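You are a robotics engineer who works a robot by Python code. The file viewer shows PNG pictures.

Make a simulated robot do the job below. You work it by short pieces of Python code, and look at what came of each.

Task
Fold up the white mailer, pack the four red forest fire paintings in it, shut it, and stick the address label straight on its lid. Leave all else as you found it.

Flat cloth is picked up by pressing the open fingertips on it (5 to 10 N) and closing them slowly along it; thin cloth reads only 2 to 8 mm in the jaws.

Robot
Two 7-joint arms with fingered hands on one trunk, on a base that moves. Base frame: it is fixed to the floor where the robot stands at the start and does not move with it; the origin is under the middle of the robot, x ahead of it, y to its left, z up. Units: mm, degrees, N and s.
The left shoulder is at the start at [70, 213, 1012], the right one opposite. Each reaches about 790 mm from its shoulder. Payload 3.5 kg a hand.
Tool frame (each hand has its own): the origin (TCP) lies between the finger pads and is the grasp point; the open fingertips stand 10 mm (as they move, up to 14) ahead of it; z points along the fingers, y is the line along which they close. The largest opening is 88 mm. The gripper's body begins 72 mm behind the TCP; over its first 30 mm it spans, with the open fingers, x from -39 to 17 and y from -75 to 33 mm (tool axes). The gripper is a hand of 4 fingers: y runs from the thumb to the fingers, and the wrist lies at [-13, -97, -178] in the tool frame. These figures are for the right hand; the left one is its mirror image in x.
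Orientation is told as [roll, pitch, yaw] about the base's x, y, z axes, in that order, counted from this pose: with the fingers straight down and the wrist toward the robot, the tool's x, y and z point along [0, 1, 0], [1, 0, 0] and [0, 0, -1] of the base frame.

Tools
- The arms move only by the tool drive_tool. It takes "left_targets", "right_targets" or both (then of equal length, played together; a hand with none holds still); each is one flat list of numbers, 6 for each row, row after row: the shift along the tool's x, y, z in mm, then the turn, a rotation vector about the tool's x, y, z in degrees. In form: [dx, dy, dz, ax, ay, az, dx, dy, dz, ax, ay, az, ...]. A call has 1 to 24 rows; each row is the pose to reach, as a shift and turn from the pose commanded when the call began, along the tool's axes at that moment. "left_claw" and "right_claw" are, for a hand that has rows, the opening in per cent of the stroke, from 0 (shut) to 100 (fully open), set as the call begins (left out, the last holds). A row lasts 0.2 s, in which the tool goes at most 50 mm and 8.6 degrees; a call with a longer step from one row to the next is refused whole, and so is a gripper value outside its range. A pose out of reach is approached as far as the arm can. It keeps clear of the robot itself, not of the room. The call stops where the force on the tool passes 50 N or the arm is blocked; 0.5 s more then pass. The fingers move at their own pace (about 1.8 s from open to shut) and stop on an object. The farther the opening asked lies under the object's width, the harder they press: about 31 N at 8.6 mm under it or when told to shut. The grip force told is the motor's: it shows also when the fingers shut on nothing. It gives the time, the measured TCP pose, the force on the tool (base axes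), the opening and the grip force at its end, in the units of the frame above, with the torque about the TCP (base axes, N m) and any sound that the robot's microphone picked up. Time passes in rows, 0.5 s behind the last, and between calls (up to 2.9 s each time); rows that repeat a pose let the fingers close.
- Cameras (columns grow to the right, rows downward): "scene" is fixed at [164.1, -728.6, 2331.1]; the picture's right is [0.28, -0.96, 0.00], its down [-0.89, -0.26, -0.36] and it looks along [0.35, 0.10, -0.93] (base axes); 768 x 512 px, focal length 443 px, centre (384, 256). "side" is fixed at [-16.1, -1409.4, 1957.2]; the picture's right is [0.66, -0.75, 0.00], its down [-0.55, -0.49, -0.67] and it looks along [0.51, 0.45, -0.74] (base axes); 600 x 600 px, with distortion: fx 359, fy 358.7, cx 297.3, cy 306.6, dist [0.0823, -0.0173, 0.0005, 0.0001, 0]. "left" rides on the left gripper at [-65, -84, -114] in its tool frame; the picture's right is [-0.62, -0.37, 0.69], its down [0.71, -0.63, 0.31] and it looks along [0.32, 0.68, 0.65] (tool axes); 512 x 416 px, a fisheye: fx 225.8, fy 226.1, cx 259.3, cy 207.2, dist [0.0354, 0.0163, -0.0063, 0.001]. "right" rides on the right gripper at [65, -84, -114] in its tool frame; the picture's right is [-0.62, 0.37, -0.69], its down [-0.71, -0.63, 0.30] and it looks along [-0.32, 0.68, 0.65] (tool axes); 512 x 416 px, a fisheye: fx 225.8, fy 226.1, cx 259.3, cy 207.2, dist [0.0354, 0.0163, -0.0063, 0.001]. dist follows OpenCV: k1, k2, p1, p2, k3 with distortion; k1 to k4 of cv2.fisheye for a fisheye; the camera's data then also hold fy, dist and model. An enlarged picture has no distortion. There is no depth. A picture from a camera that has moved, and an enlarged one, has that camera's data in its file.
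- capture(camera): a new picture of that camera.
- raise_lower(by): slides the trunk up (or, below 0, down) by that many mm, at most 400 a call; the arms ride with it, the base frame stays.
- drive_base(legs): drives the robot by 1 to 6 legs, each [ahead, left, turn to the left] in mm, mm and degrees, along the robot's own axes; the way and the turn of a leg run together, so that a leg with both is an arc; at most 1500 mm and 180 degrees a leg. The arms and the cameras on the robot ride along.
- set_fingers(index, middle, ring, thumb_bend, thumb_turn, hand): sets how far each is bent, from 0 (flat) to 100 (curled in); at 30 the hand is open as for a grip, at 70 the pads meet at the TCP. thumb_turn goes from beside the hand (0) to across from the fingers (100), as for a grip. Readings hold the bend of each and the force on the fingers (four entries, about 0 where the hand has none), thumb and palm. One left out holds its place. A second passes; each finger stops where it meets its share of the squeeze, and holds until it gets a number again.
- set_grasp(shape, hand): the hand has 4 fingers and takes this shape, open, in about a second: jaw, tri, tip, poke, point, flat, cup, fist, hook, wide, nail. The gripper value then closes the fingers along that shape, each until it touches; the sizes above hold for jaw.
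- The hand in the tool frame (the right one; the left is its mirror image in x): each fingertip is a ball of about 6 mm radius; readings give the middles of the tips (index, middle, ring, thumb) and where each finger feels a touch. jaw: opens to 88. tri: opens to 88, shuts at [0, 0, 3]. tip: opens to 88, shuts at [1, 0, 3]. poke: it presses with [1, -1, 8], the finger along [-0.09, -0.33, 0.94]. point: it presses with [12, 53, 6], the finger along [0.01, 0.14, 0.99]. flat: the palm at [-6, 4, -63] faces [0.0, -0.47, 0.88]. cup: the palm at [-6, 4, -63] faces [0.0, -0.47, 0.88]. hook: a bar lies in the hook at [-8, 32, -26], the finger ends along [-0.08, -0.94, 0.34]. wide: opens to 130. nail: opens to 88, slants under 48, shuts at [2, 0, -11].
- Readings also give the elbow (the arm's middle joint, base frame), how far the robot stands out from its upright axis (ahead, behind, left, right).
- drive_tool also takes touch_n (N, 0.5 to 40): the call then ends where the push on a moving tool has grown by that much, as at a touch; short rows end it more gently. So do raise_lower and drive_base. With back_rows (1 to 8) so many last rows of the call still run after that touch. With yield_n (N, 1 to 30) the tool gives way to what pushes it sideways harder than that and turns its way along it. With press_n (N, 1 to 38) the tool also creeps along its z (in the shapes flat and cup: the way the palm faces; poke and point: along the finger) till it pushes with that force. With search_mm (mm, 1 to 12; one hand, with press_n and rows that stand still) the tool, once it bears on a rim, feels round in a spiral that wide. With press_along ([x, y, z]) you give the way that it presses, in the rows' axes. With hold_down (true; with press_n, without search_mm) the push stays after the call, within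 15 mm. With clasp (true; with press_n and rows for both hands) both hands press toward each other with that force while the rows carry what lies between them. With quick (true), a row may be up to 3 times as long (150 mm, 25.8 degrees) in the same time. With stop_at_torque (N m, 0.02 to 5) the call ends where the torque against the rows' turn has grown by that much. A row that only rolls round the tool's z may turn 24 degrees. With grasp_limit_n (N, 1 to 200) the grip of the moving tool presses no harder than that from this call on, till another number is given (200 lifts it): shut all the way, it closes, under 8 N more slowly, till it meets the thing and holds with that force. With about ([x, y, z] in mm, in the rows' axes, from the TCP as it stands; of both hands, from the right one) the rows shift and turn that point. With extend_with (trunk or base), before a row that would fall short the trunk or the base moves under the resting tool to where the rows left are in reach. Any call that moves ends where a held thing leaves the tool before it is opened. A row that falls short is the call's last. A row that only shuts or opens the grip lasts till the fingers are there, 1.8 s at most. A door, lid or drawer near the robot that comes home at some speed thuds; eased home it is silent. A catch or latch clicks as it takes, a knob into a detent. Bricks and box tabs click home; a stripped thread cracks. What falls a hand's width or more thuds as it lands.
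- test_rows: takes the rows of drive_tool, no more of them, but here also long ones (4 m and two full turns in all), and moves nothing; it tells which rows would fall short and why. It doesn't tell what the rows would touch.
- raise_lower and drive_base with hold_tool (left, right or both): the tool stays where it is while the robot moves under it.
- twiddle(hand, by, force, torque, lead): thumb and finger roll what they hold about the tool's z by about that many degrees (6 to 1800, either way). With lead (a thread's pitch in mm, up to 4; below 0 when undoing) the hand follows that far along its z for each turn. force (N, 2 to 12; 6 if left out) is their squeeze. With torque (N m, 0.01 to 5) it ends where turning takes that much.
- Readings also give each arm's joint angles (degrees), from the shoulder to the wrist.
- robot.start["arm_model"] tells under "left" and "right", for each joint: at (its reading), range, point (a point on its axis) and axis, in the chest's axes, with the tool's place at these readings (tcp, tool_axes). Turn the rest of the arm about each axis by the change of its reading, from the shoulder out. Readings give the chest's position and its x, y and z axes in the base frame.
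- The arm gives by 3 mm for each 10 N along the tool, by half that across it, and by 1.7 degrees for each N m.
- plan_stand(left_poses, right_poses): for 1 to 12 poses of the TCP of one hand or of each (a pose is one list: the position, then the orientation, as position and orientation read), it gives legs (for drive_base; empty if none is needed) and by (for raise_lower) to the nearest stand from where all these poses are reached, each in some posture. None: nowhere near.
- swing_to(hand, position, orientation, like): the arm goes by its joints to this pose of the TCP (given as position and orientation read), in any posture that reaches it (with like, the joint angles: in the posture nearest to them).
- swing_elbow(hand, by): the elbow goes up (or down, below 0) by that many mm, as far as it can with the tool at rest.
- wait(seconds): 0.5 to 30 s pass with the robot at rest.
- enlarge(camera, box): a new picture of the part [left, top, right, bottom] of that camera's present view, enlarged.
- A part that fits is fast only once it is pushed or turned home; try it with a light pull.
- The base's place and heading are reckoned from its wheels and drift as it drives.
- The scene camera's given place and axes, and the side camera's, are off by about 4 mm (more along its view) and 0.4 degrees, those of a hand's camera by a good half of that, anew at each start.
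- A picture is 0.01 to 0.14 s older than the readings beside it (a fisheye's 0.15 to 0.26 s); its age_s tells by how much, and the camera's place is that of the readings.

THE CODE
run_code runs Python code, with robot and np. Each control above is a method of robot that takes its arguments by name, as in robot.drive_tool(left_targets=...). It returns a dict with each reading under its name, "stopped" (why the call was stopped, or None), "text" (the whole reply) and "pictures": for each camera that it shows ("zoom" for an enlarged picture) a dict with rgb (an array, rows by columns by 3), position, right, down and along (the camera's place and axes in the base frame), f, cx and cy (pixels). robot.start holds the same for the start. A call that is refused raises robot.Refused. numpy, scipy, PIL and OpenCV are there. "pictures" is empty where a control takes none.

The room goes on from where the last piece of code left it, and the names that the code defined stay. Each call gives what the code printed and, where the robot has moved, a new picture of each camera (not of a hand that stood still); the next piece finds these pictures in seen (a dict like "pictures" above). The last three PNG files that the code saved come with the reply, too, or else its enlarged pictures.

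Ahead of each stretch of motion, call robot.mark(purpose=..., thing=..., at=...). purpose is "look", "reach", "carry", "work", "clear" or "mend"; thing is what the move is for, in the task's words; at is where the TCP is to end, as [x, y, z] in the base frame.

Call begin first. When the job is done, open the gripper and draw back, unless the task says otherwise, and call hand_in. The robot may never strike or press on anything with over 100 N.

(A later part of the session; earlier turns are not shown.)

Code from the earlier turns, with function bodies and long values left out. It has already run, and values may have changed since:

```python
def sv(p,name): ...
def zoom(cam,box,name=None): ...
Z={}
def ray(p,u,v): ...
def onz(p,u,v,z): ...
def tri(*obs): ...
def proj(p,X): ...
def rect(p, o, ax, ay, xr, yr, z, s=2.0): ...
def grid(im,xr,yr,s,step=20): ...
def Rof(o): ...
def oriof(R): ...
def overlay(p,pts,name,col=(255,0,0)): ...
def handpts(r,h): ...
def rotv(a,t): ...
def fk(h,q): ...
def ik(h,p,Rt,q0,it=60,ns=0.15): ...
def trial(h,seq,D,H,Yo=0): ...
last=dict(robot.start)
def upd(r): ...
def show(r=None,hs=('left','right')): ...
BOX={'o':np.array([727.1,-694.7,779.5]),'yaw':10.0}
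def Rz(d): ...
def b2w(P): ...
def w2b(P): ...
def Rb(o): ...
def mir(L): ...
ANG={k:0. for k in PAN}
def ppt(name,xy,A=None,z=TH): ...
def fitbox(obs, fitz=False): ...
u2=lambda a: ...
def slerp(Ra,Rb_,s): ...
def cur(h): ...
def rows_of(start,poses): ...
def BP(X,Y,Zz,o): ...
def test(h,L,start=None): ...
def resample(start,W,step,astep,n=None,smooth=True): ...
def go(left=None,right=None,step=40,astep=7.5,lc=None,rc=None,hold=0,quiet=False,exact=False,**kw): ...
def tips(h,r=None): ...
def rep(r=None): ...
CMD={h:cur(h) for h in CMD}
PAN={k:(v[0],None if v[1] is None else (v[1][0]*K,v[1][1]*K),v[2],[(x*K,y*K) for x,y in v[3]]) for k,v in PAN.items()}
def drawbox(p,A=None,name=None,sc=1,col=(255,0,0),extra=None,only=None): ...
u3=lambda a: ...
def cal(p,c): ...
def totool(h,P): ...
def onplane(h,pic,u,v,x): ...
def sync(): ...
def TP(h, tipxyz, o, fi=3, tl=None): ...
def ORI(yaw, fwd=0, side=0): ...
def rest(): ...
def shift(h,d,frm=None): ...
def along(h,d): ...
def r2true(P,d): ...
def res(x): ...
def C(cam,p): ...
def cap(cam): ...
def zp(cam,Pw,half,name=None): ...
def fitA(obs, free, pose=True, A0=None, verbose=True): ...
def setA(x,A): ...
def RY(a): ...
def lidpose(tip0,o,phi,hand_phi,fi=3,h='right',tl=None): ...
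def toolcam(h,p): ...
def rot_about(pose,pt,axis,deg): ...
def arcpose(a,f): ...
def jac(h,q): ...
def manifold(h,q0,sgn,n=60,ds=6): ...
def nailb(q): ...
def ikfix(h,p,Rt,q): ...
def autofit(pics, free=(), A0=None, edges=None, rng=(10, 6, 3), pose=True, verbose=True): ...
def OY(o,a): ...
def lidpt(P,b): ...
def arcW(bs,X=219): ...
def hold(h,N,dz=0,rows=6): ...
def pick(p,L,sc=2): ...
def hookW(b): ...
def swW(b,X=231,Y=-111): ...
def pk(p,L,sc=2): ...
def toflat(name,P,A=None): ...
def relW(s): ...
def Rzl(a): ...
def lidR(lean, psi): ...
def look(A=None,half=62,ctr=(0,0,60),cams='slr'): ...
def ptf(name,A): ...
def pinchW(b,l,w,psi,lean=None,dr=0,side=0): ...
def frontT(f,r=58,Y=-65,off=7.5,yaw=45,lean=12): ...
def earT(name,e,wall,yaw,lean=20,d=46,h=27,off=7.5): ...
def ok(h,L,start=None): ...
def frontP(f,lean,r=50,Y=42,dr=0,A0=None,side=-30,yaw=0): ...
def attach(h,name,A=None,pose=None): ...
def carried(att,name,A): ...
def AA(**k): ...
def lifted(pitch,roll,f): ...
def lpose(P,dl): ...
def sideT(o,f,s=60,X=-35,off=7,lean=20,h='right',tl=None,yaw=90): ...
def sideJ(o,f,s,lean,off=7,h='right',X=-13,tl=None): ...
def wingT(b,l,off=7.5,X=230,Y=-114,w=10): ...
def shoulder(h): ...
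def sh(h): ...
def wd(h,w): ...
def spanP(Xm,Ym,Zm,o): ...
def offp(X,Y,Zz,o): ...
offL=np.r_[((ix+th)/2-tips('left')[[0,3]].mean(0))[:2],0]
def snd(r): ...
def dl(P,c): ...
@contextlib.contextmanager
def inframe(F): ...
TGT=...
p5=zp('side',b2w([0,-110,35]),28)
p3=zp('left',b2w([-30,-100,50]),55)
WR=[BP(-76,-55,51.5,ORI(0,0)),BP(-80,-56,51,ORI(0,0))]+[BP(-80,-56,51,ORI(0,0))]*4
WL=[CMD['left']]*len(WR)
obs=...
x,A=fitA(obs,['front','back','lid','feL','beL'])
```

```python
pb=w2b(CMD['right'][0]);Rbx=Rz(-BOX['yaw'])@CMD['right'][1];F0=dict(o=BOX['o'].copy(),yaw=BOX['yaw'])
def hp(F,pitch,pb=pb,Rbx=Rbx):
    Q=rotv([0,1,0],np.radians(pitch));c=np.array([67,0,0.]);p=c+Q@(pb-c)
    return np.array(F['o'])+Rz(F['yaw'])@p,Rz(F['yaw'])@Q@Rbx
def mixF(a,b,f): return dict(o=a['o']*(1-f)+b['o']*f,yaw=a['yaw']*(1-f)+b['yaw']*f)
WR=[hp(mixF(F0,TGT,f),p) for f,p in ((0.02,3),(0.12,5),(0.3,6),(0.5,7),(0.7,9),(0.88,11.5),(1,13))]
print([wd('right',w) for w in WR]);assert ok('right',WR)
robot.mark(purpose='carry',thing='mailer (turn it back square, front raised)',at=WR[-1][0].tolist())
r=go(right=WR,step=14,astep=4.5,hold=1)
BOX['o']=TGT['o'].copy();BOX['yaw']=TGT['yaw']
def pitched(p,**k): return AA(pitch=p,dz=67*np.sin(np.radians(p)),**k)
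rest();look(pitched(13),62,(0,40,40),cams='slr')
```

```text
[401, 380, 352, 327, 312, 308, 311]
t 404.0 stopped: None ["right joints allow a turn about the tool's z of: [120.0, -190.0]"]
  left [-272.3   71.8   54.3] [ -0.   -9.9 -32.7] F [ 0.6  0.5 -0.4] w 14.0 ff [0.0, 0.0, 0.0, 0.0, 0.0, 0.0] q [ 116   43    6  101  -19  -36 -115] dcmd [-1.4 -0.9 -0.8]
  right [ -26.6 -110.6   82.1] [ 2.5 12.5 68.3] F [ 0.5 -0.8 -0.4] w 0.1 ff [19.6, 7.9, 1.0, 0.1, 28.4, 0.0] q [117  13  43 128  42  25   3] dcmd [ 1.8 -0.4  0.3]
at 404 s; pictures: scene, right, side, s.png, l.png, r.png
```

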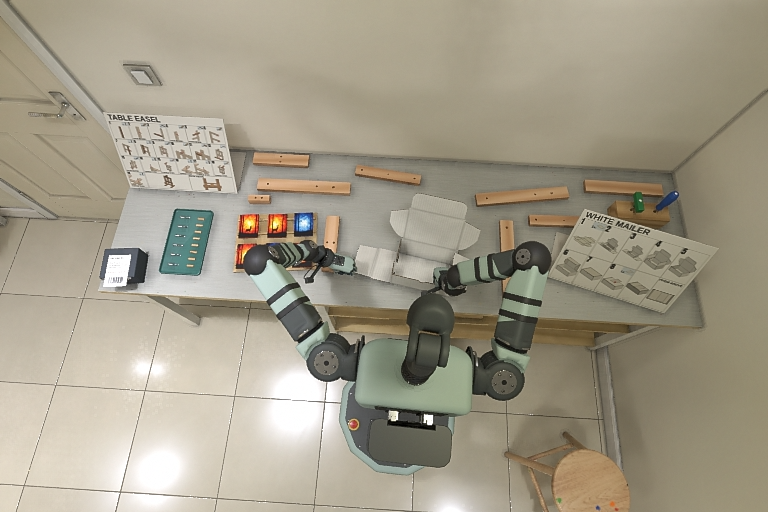

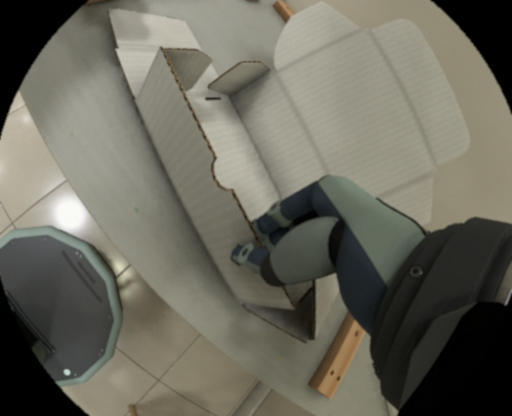

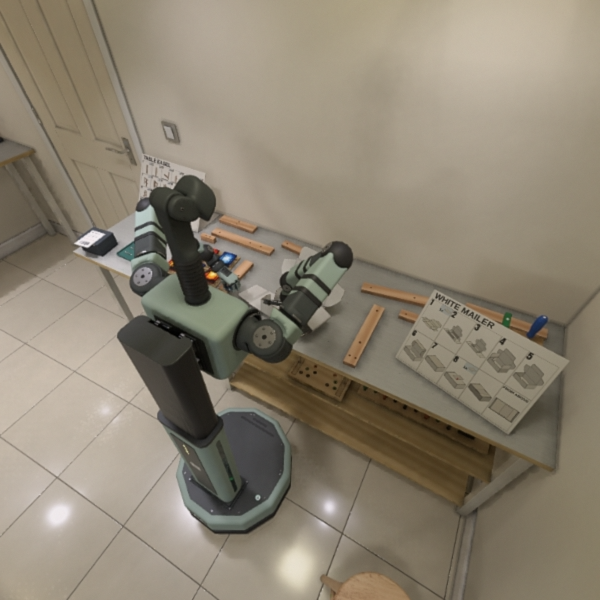

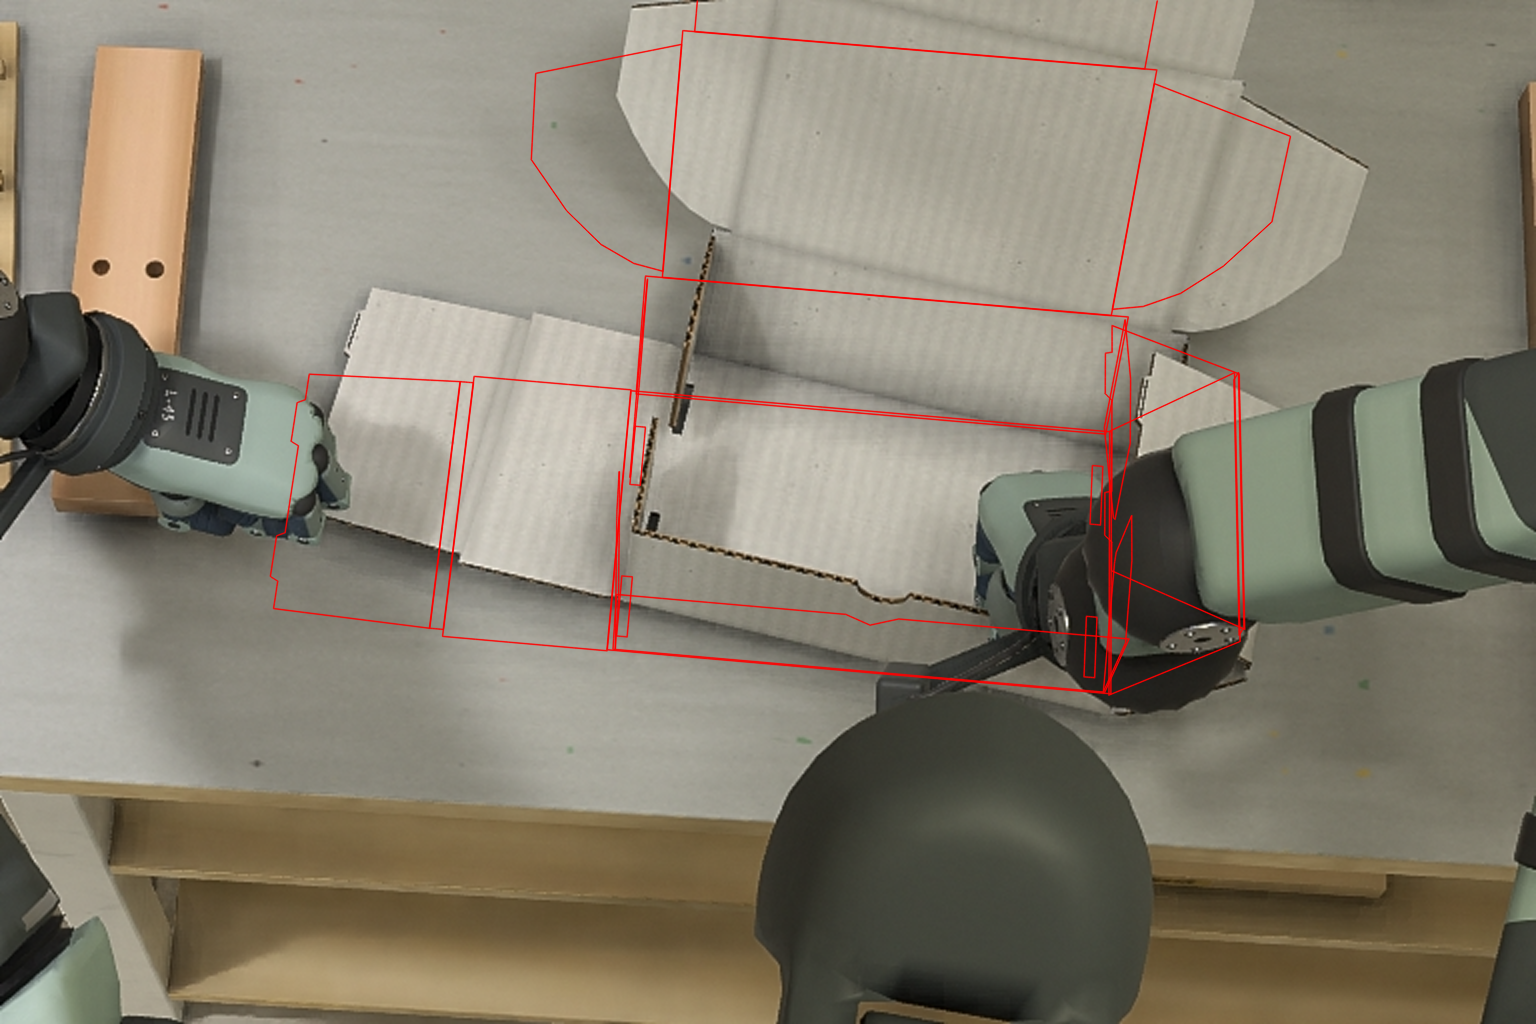

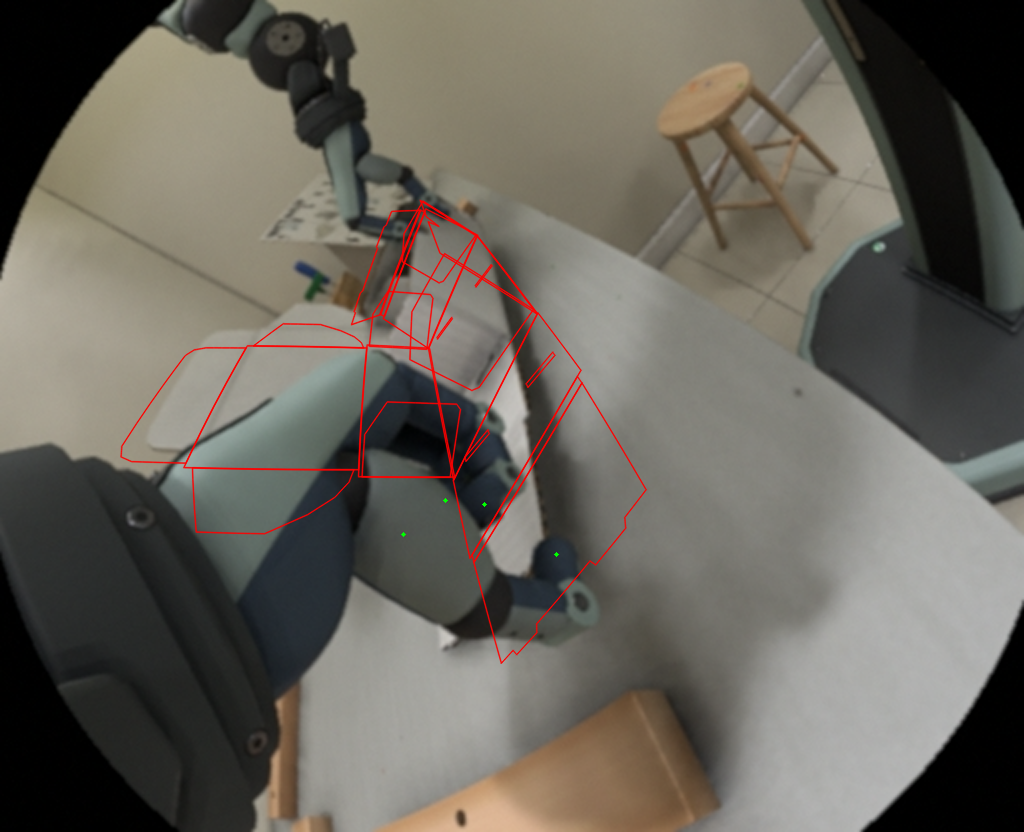

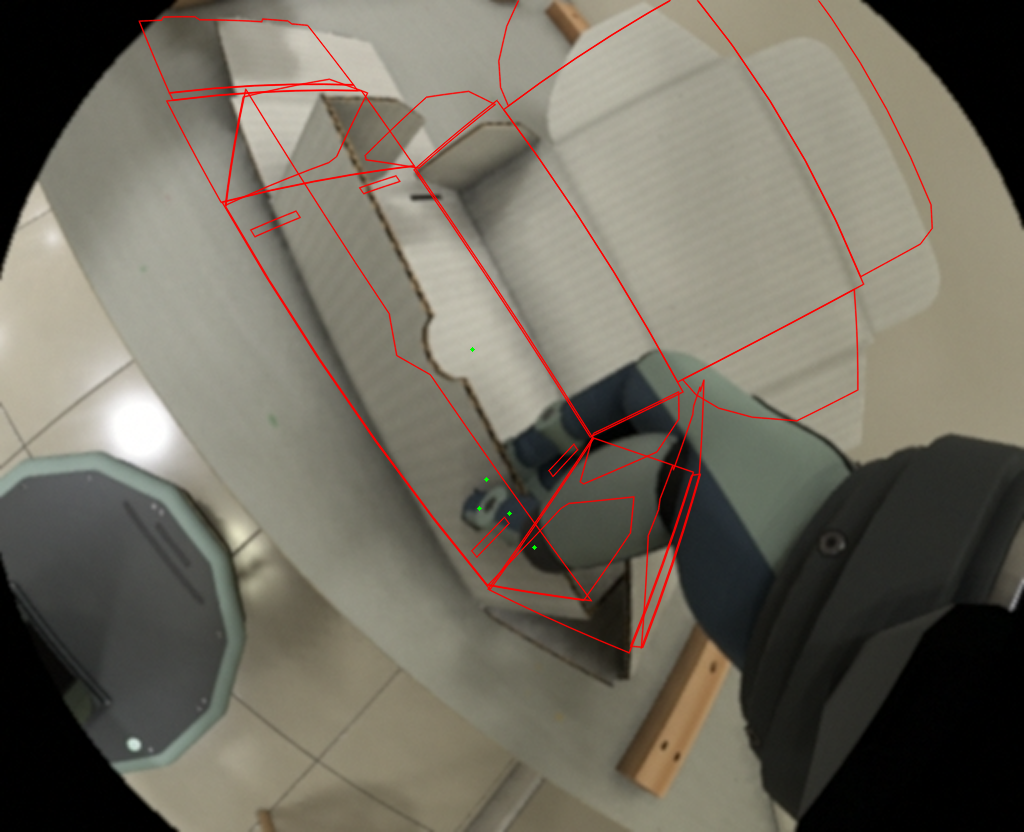

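```python
obs=pk(Z['s'],[(684,408,'bottom',(35.2,102)),(459,562,'outL',(-67.5,177.9)),(534,313,'outL',(67.5,177.9)),(372,288,'inL',(61.1,251.4)),(635,531,'front',(-135.5,105)),(713,231,'back',(135.5,105)),(632,7,'wingL',(238,157.2)),(1369,168,'wingR',(238,-157.2)),(1243,81,'lid',(265.7,-97.6)),(655,417,'feL',(-117.3,167.6)),(1189,337,'back',(135.5,-105)),(884,600,'front',(-125.2,0)),(1155,352,'inR',(61.1,-251.4))])
obs+=pk(Z['r'],[(322,96,'front',(-135.5,105)),(218,22,'inL',(-61.1,251.4)),(234,97,'outL',(-67.5,177.9)),(612,685,'outR',(-67.5,-177.9)),(485,607,'outR',(-67.5,-107.5))])
obs+=pk(Z['l'],[(442,648,'inL',(61.1,251.4)),(529,413,'outL',(-67.5,177.9))])
x,A=fitA(obs,['front','back','lid','feL','pitch','dz','roll','outL','outR','inR'],A0=pitched(13))
setA(x,A);rep();print(ppt('inL',[[-61,251],[-35,255],[0,251],[61,251]],ANG,0));print(ppt('bottom',PAN['bottom'][3],ANG,0));print(tips('left')+offL,toflat('front',tips('right')))
drawbox(Z['l'],ANG,'l.png',2,extra=handpts(last,'left'));drawbox(Z['s'],ANG,'s.png',2);
print(w2b(onz(Z['s'],55/2,510/2,799.8+28)),w2b(onz(Z['s'],200/2,50/2,799.8+28)),w2b(onz(Z['s'],160/2,505/2,799.8+28)))
```

```text
pose [ 714.4 -747.9    2.2] angles {'front': 84.7, 'back': 73.7, 'lid': -4.1, 'feL': 83.9, 'pitch': 11.4, 'dz': 14.6, 'roll': -0.3, 'outL': 0.5, 'outR': 50.0, 'inR': 76.9} 
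res [ 1.4 -0.4  2.8  0.7  1.8 -0.9  2.  -0.6  0.9  0.8  1.1  0.7 -0.8  0.7  0.6 -0.6  0.3 -0.2 -0.2  1.6  0.5 -0.4 -0.1 -0.4  0.3  0.3  0.5 -1.7 -1.4 -4.5 -0.7 -1.4  0.5 -0.5 -2.2 -1.4  1.3  5.   2.7
  2.2]
t 404.0 stopped: None ["right joints allow a turn about the tool's z of: [120.0, -190.0]"]
  left [-80.4 250.8  55.3] [  0.3 -10.  -82.1] F [ 0.8 -0.1 -0.4] w 14.0 ff [0.0, 0.0, 0.0, 0.0, 0.0, 0.0] q [ 116   43    6  101  -19  -36 -115] dcmd [0. 0. 0.]
  right [-60.3 -53.   83.4] [ 2.6 12.7 18.9] F [-0.3 -0.9 -0.4] w 0.1 ff [19.6, 7.9, 1.0, 0.1, 28.4, 0.0] q [117  13  43 128  42  25   3] dcmd [0. 0. 0.]
[[-59.5 251.1  26.4]
 [-34.  255.   21.3]
 [  0.3 251.   14.4]
 [ 60.1 250.9   2.4]]
[[ -65.7 -107.4   28.5]
 [  65.7 -107.5    2.1]
 [  65.7  107.4    0.8]
 [ -65.7  107.5   27.2]]
[[-82.9 268.7  89.2]
 [-71.4 261.5  93.4]
 [-58.8 267.8  99.8]
 [-80.5 275.5  61.9]] [[-118.3  -47.1    2.7]
 [-120.   -61.6    3.3]
 [-121.9  -77.3    4.3]
 [-120.   -53.4   -6.7]]
[-83.2 356.8  28. ] [145.3 355.1  28. ] [-70.4 313.2  28. ]
at 404 s; pictures: l.png, s.png
```

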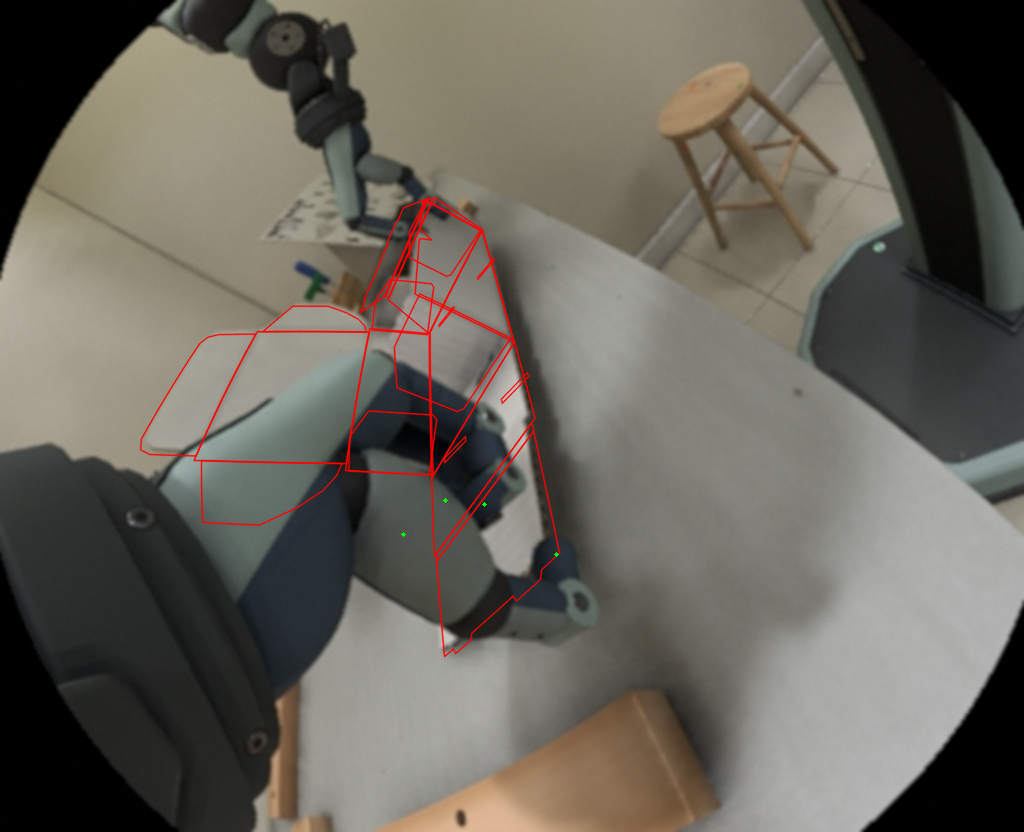

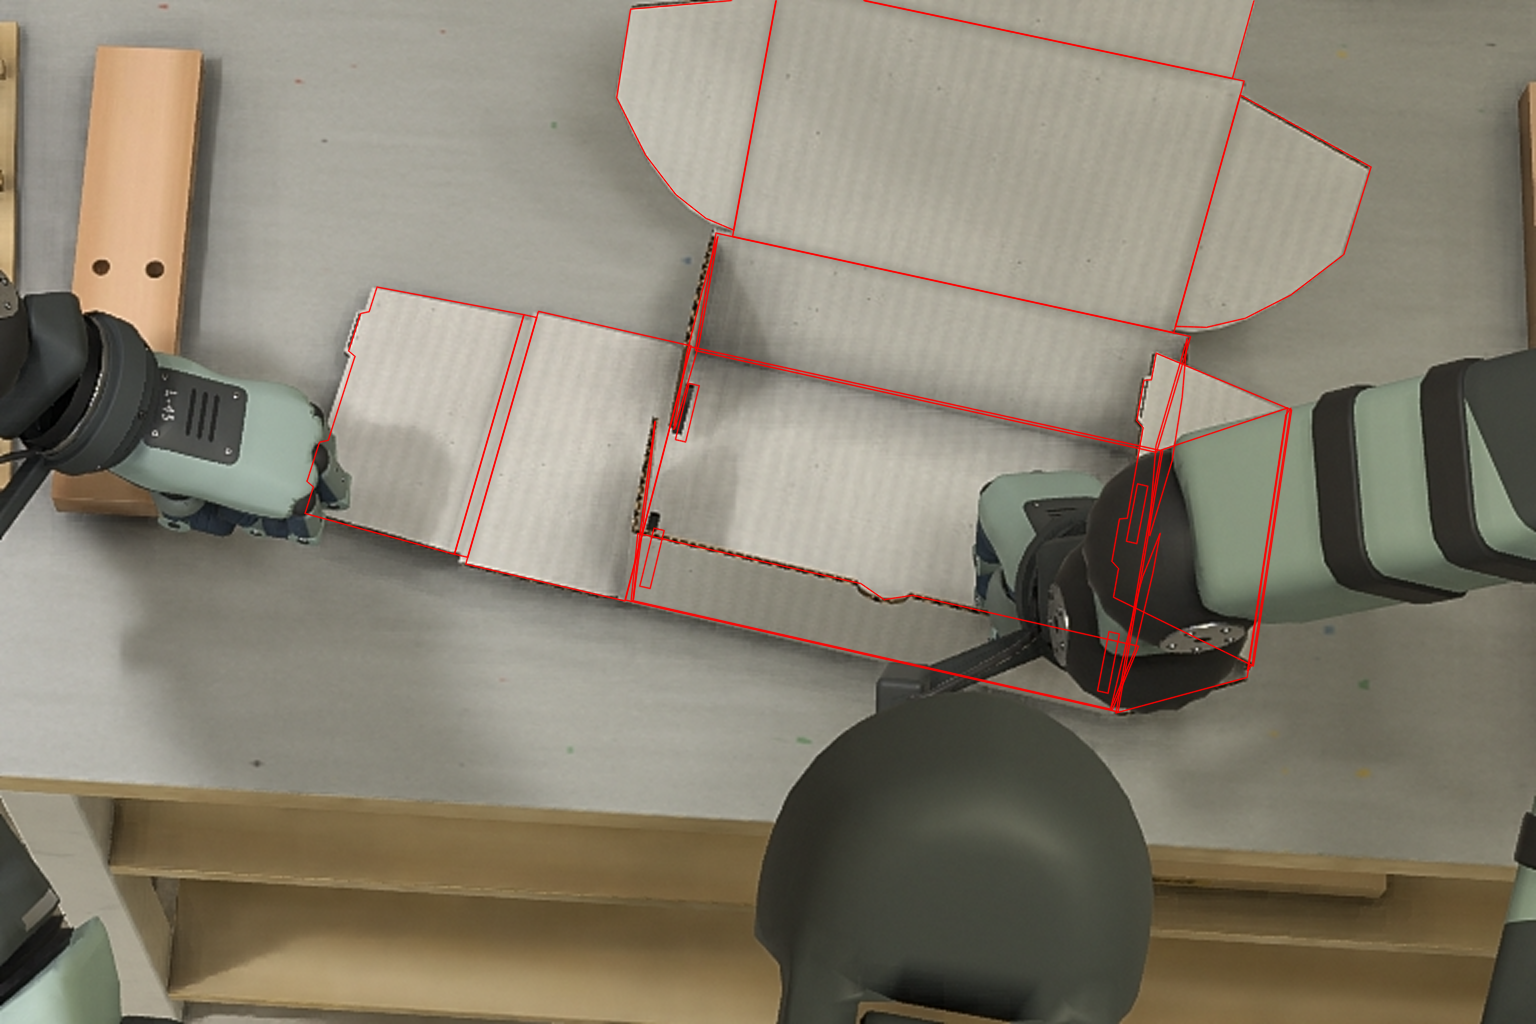

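```python
attR=attach('right','bottom')
def TPL(P,o,tl): return TP('left',np.array(P,float)-offL,o,tl=tl)
NTL=np.array([-0.7,-23.4,-10.9])
up=carried(attR,'bottom',AA(pitch=14,dz=17.6,roll=0))
WL=[TPL([-52,269,38],ORI(-87,16),NTL),TPL([-42,267,20],ORI(-89,20),NTL),TPL([-38,262,16.5],ORI(-90,20),NTL),TPL([-35,244,16.5],ORI(-90,20),NTL)]
WR=[up]
WLr=resample(CMD['left'],WL,9,4);WRr=resample(CMD['right'],WR,9,4,3);WRr+=[WRr[-1]]*(len(WLr)-3)
print([wd('left',w) for w in WL]);assert ok('left',WLr) and ok('right',WRr)
robot.mark(purpose='reach',thing='left side wall of the mailer',at=WL[-1][0].tolist())
r=go(left=WLr,right=WRr,exact=True)
rest();print(tips('left')[3]+offL)
look(AA(pitch=14,dz=17.6,roll=0),45,(0,150,30),cams='sl');p4=zoom('left',[220,230,330,340],'b.png')
```

```text
[470, 496, 501, 496]
t 406.4 stopped: None ["left joints allow a turn about the tool's z of: [120.0, -320.0]", "right joints allow a turn about the tool's z of: [120.0, -200.0]"]
  left [-39.7 217.9  13.3] [ -0.5 -19.9 -89.6] F [ 0.1  0.5 -0.2] w 14.0 ff [0.0, 0.0, 0.0, 0.0, 0.0, 0.0] q [  92   39   23   76  -29  -51 -110] dcmd [-1.3 -0.1 -0.9]
  right [-56.6 -55.4  88.5] [ 3.5 15.  18.9] F [0.8 0.2 0.6] w 0.1 ff [19.0, 9.4, 1.5, 0.0, 29.9, 0.1] q [118  15  43 126  40  20   0] dcmd [ 0.5 -2.1 -0.2]
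[-35.6 245.2  16.2]
at 406 s; pictures: scene, right, left, side, s.png, l.png, b.png
```

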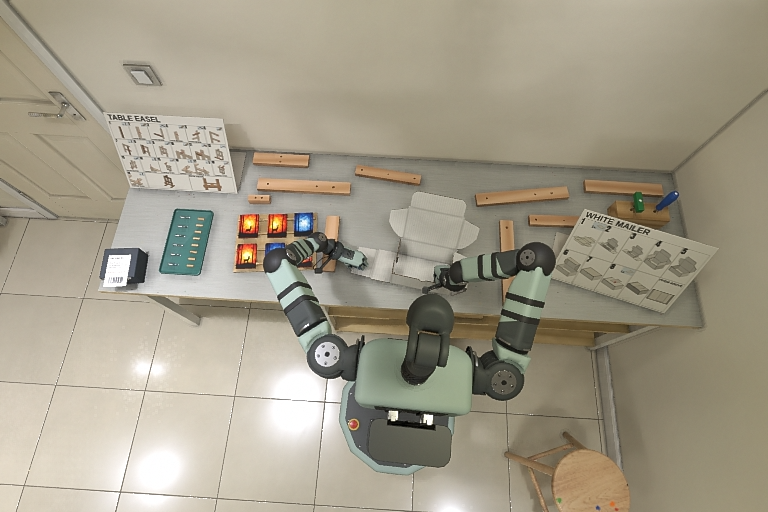

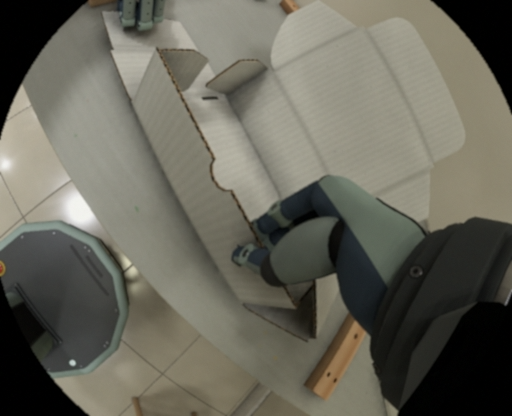

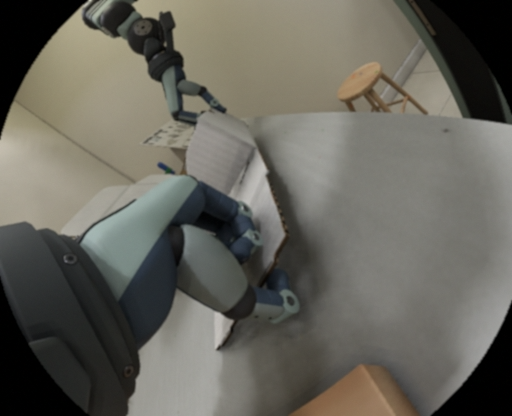

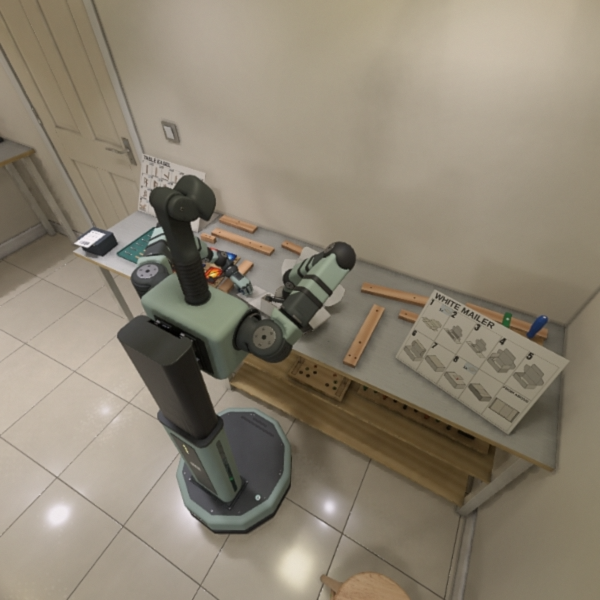

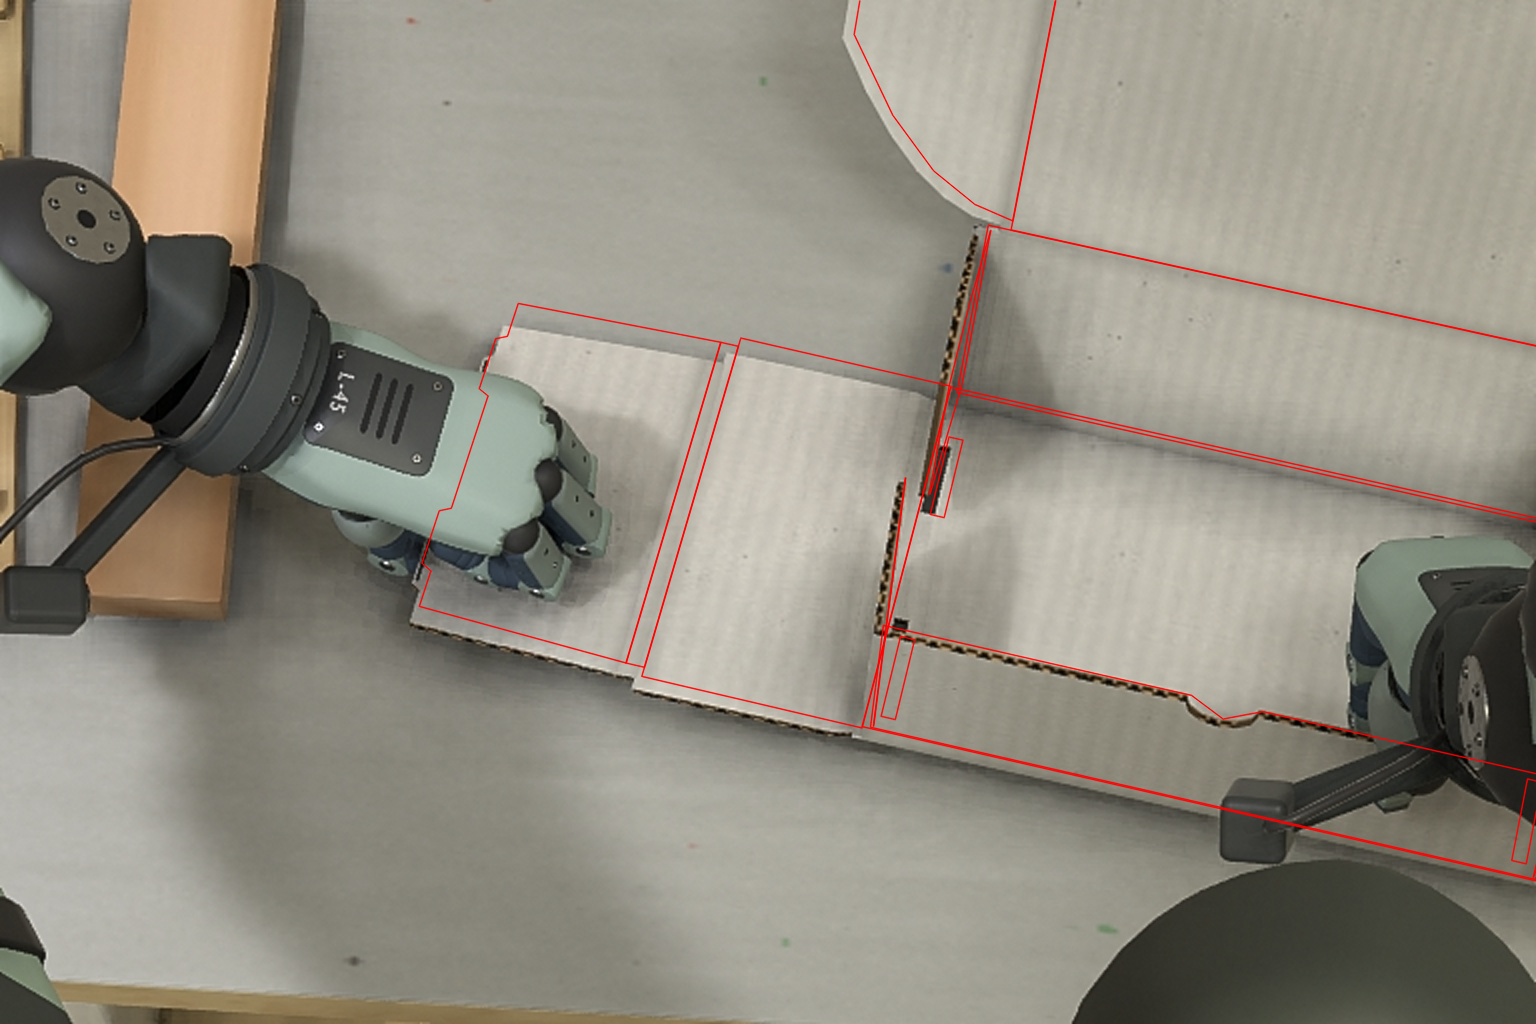

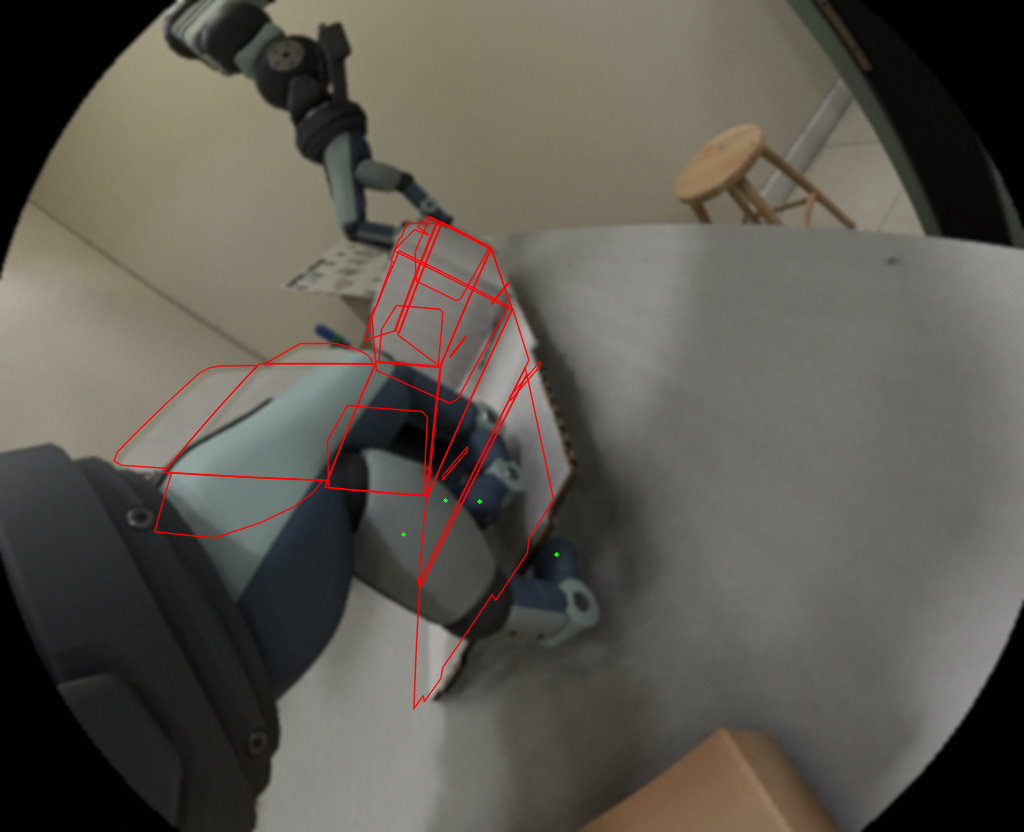

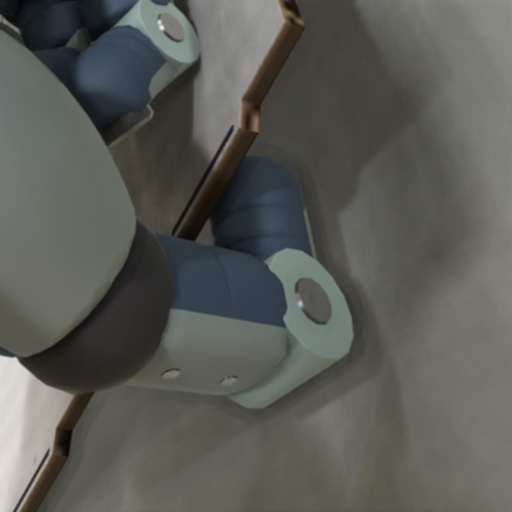

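```python
WR=[carried(attR,'bottom',AA(pitch=7,dz=8.8,roll=0)),carried(attR,'bottom',AA(pitch=0,dz=0.6,roll=0))]
WL=[TPL([-35,244,18],ORI(-90,20),NTL),TPL([-35,244,20],ORI(-90,20),NTL)]
print(w2b(WR[-1][0]));assert ok('left',WL) and ok('right',WR)
robot.mark(purpose='work',thing='front wall of the mailer (hold it upright)',at=WR[-1][0].tolist())
r=go(left=WL,right=WR,step=7,astep=3)
W=[shift('right',d) for d in ([0,0,-0.5],[0,0,-1],[0,0,-1],[1,0,-1],[2,0,-1],[2.5,0,-1],[2.5,0,-1])]
r=go(right=W,exact=True,press_n=16,hold_down=True,press_along=along('right',[0,0,-1]));rest()
ANG.update(pitch=0,roll=0,dz=0,front=88,outL=8,back=75,lid=-2)
look(None,62,(0,40,30),cams='slr')
```

```text
[-72.6 -53.4  55.8]
t 408.8 stopped: None ["left joints allow a turn about the tool's z of: [120.0, -320.0]", "right joints allow a turn about the tool's z of: [210.0, 0.0]"]
  left [-39.4 218.6  17.2] [ -0.1 -19.8 -90.1] F [ 0.7  0.8 -0.3] w 14.3 ff [0.0, 0.0, 0.0, 0.1, 0.4, 0.0] q [  93   38   23   77  -29  -51 -110] dcmd [-1.   0.6 -0.5]
  right [-72.1 -54.5  54.1] [-0.5  1.4 18.3] F [ 0.8 -0.5  0.7] w 0.1 ff [19.8, 9.7, 1.4, 0.0, 30.2, 0.0] q [111   2  40 132  50  46  20] dcmd [ 0.4 -1.1 -1.7]
t 410.4 stopped: None ["right joints allow a turn about the tool's z of: [210.0, 0.0]"]
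  left [-39.1 217.4  16.8] [ -0.1 -19.8 -90.1] F [-0.1  0.4  0.7] w 14.4 ff [0.0, 0.1, 0.1, 0.0, 0.6, 0.0] q [  92   38   23   76  -29  -51 -110] dcmd [-0.7 -0.6 -0.9]
  right [-71.9 -54.   50.6] [-0.6  1.4 18.6] F [-1.2 -2.  14.9] w 0.1 ff [19.4, 7.2, 2.7, 0.0, 29.8, 0.1] q [110   2  39 130  49  46  18] dcmd [0. 0. 0.]
at 410 s; pictures: scene, right, left, side, s.png, l.png, r.png
```

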